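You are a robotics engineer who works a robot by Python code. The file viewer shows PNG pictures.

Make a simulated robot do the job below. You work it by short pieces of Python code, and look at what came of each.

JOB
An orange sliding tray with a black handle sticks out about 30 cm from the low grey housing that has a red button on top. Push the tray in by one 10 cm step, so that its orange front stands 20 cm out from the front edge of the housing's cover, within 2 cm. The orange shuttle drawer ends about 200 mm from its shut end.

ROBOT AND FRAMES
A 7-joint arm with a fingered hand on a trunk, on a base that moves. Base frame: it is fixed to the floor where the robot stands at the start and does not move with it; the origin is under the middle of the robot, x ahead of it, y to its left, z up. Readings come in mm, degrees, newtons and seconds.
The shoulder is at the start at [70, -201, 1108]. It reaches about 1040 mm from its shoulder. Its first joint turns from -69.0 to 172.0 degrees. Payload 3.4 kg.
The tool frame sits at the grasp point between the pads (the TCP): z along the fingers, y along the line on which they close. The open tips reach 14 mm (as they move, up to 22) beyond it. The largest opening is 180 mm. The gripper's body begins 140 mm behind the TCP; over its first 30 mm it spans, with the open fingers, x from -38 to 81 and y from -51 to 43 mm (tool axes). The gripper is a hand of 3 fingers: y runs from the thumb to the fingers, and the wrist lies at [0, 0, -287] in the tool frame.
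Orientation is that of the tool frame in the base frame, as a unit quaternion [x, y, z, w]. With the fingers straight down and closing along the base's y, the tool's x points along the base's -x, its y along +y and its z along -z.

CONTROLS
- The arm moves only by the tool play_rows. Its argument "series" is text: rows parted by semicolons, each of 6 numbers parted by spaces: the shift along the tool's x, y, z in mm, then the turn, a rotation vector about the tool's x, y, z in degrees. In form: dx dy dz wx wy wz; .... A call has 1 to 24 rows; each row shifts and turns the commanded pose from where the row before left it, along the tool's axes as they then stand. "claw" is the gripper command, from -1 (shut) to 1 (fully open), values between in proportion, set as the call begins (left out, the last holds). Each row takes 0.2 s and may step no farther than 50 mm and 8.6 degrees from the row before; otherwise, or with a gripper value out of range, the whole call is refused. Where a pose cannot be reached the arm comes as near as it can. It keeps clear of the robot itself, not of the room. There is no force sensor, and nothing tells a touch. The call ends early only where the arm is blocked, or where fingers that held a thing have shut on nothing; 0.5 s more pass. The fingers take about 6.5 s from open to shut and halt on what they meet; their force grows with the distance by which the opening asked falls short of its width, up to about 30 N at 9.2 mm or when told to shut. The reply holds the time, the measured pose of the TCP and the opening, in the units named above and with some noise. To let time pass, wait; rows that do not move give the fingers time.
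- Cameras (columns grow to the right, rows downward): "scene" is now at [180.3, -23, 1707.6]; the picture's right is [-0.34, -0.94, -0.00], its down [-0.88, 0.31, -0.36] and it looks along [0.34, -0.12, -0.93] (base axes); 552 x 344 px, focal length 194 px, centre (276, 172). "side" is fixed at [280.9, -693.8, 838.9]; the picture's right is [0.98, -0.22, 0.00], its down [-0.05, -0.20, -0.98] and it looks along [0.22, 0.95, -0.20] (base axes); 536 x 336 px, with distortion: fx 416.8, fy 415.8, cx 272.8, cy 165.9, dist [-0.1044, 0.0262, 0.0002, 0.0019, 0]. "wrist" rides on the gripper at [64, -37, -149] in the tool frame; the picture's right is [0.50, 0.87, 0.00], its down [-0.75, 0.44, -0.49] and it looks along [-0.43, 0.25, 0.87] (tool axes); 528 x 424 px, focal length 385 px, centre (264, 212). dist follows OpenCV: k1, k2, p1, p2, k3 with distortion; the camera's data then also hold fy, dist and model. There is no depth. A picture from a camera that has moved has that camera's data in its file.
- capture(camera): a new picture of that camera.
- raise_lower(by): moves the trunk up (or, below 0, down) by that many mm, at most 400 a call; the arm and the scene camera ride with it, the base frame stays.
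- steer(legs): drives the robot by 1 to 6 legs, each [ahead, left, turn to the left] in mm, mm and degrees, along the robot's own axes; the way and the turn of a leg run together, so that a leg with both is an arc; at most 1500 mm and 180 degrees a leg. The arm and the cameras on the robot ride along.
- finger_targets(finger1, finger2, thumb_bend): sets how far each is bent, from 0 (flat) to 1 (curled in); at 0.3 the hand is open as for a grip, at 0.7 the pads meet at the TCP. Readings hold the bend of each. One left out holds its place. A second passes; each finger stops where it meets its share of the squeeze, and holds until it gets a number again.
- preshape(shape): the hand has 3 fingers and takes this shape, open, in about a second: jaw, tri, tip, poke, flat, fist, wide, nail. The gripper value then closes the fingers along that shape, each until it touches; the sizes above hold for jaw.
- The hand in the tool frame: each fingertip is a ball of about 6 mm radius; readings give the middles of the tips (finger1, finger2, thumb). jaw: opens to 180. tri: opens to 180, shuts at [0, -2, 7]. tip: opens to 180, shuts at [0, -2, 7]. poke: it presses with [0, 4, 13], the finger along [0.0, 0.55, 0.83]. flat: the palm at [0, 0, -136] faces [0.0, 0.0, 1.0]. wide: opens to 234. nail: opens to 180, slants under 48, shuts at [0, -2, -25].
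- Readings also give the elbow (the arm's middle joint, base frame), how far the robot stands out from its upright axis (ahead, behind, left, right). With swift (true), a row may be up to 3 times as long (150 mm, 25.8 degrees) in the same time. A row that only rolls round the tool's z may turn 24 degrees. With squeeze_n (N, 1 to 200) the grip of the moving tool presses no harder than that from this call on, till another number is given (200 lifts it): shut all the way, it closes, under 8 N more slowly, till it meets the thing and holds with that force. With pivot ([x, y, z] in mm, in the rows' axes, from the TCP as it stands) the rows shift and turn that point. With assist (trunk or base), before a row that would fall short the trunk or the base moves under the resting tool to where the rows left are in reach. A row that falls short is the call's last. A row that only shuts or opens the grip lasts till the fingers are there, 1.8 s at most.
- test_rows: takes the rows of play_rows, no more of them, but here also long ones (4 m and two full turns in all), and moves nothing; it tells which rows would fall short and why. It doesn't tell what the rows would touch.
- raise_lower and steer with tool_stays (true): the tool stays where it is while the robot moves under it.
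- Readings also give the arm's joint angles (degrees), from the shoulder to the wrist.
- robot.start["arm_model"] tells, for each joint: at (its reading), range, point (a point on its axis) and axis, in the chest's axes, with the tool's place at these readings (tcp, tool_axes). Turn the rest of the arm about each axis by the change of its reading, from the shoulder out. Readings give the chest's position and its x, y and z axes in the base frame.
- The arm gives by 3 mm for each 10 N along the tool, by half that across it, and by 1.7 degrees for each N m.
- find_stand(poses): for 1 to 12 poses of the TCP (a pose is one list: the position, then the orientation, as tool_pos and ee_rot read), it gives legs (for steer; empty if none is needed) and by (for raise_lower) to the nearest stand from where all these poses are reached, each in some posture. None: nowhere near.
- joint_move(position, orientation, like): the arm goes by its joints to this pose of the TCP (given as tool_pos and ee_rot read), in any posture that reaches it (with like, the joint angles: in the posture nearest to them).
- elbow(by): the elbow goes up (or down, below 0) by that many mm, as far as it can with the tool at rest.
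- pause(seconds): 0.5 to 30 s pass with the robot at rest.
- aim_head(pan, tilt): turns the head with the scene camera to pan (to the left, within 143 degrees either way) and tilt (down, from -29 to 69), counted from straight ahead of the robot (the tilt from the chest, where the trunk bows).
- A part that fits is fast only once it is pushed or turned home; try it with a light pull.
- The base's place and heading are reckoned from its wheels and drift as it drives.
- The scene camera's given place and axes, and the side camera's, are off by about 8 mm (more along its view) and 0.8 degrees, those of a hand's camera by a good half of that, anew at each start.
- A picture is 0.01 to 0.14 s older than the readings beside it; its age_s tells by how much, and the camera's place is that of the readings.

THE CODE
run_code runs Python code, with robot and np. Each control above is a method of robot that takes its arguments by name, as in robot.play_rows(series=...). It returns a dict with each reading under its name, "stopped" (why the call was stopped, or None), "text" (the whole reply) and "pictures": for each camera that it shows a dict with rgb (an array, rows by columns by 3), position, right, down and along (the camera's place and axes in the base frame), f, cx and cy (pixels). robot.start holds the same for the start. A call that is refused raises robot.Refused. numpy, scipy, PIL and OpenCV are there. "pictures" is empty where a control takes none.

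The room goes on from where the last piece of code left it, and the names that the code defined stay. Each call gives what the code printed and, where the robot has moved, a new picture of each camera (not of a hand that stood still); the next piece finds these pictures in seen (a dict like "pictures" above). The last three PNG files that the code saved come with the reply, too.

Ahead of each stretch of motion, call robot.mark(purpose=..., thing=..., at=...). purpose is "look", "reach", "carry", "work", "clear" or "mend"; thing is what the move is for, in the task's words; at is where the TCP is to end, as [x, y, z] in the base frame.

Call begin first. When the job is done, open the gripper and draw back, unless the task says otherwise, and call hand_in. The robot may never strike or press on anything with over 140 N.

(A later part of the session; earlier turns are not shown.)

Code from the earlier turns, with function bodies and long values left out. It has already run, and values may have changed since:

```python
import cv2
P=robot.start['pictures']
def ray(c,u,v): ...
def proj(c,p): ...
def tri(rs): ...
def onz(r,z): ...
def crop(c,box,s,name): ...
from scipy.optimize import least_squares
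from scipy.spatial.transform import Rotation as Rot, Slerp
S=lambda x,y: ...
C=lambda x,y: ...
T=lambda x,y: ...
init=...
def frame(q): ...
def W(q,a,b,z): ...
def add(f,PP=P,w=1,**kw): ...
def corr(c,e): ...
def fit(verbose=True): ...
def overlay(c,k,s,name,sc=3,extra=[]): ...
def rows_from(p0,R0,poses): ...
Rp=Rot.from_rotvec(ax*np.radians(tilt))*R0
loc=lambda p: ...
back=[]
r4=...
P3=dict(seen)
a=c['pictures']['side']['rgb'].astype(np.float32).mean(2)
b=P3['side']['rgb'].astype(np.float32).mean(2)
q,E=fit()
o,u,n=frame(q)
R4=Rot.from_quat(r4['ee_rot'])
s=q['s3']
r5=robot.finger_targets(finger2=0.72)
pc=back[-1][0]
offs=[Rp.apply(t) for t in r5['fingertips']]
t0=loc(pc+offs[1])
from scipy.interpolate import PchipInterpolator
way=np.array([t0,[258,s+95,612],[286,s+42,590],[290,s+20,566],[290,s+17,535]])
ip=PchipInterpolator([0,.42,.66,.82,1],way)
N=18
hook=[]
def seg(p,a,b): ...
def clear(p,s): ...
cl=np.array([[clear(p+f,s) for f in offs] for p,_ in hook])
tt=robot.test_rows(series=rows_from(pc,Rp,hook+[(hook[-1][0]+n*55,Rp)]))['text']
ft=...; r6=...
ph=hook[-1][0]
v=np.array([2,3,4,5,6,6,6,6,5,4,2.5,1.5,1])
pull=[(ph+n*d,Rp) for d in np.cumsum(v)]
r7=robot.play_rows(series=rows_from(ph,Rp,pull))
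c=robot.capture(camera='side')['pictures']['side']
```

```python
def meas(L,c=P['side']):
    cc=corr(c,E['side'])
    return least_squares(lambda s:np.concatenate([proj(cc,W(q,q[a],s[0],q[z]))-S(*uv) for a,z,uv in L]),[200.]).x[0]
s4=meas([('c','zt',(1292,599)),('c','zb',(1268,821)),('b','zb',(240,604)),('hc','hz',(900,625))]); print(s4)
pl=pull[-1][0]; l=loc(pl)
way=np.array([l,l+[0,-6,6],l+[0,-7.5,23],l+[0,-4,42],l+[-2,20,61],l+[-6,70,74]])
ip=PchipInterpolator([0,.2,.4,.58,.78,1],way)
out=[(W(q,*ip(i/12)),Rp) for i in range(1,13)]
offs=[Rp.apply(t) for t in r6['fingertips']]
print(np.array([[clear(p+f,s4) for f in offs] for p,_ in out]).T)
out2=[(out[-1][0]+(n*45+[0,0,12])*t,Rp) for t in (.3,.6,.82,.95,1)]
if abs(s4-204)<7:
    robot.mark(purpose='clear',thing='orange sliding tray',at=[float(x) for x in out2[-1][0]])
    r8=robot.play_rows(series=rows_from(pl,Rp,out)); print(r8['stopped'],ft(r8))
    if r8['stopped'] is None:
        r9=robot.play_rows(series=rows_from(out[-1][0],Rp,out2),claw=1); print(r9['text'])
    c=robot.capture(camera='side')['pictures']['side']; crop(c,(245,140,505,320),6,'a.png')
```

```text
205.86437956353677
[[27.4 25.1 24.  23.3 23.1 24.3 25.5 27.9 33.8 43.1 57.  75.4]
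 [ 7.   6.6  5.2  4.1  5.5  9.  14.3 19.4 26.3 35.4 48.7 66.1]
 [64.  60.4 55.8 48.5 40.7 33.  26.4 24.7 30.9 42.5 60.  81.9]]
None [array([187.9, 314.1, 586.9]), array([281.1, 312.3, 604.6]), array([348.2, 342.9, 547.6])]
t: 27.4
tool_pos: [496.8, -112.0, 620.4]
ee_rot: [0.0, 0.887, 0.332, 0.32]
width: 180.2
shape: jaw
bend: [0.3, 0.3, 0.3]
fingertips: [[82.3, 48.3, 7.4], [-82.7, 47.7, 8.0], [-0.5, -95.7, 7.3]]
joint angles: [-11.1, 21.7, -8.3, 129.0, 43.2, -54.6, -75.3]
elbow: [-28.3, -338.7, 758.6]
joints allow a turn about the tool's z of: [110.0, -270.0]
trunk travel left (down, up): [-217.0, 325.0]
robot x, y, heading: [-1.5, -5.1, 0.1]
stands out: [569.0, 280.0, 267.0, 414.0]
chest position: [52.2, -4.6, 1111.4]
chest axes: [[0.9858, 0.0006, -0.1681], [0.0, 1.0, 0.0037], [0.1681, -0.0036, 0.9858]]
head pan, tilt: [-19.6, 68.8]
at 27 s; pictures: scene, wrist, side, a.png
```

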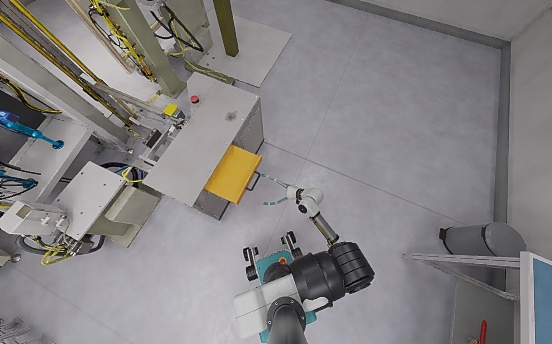

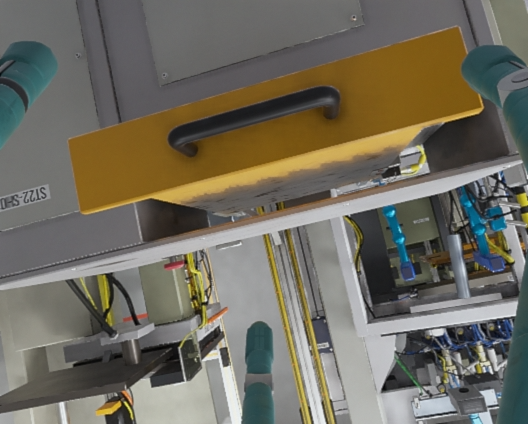

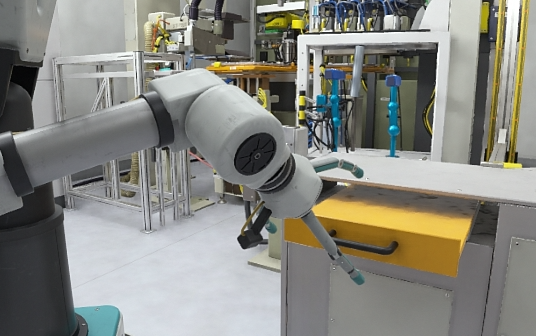

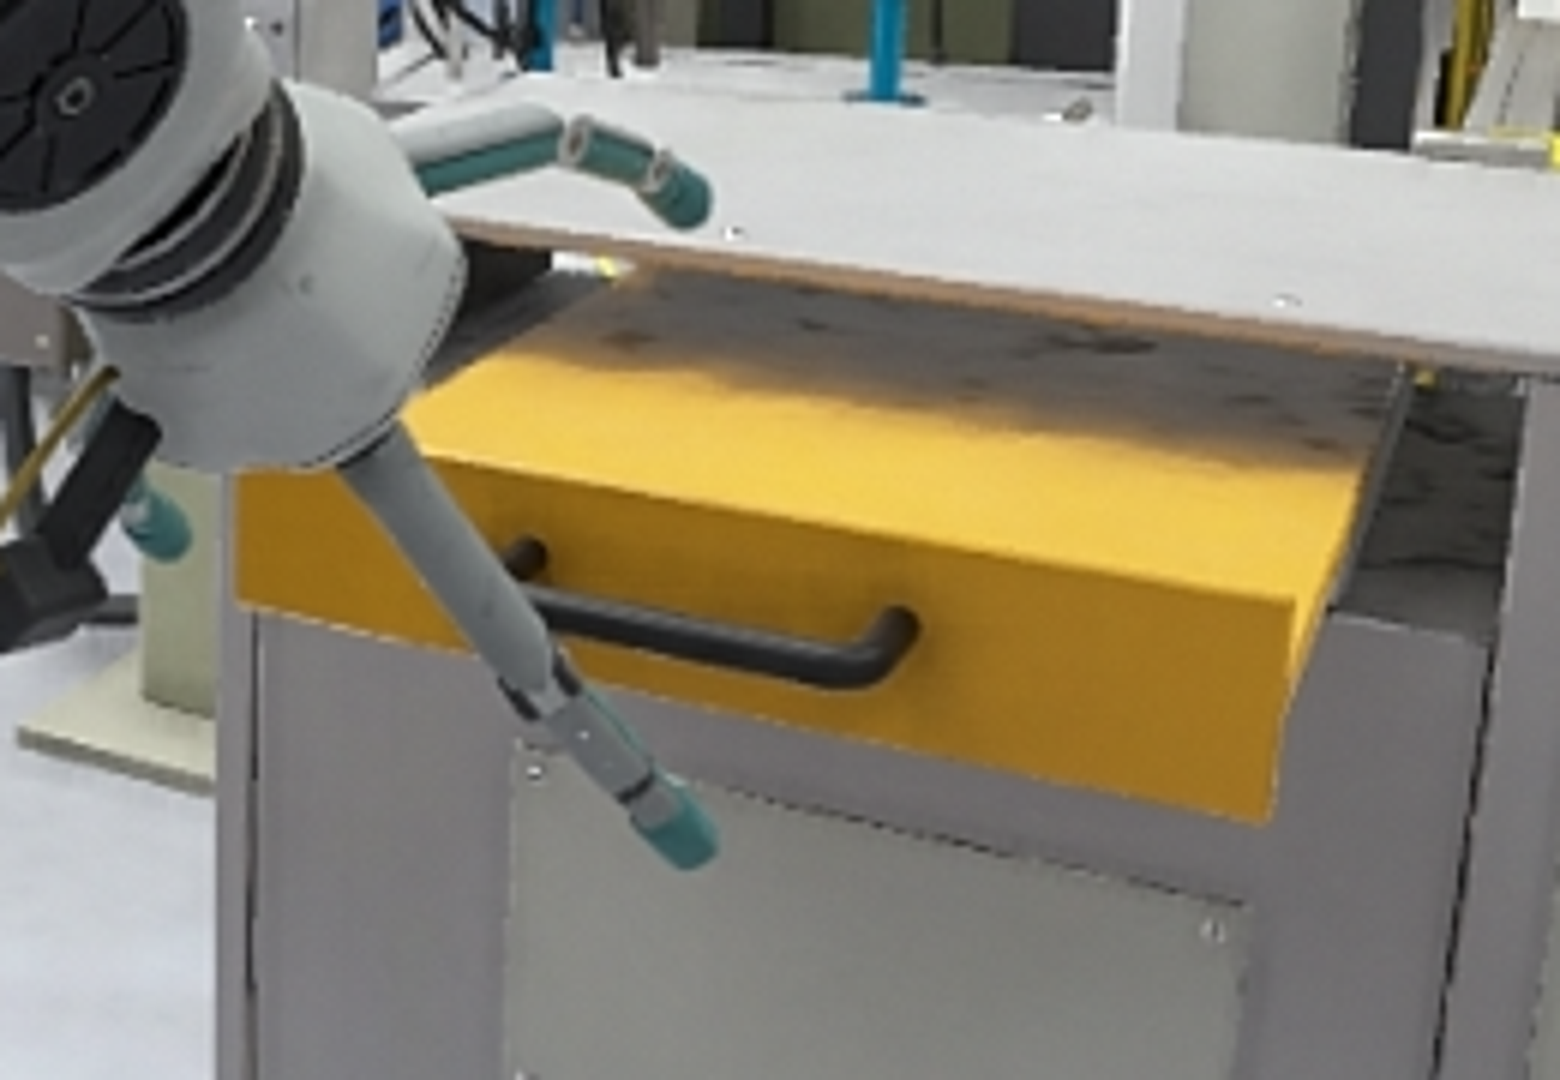

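```python
cc=corr(seen['wrist'],E['wrist'])
L=[('c','zb',(68,139)),('c','zt',(80,210)),('b','zb',(459.5,26)),('b','zt',(484,108))]
print('wrist',least_squares(lambda s:np.concatenate([proj(cc,W(q,q[a],s[0],q[z]))-uv for a,z,uv in L]),[200.]).x)
print('side',meas([('c','zt',(1292,599)),('c','zb',(1268,821)),('b','zb',(240,604)),('hc','hz',(900,625))]))
print('tip clearance',[round(clear(W(q,*t),s4)) for t in ft(r9)])
```

```text
wrist [205.1]
side 205.86437956353677
tip clearance [118, 135, 127]
at 27 s; pictures: none, as the robot has not moved
```

Request:
hand_in()

```text
Handed in.
```

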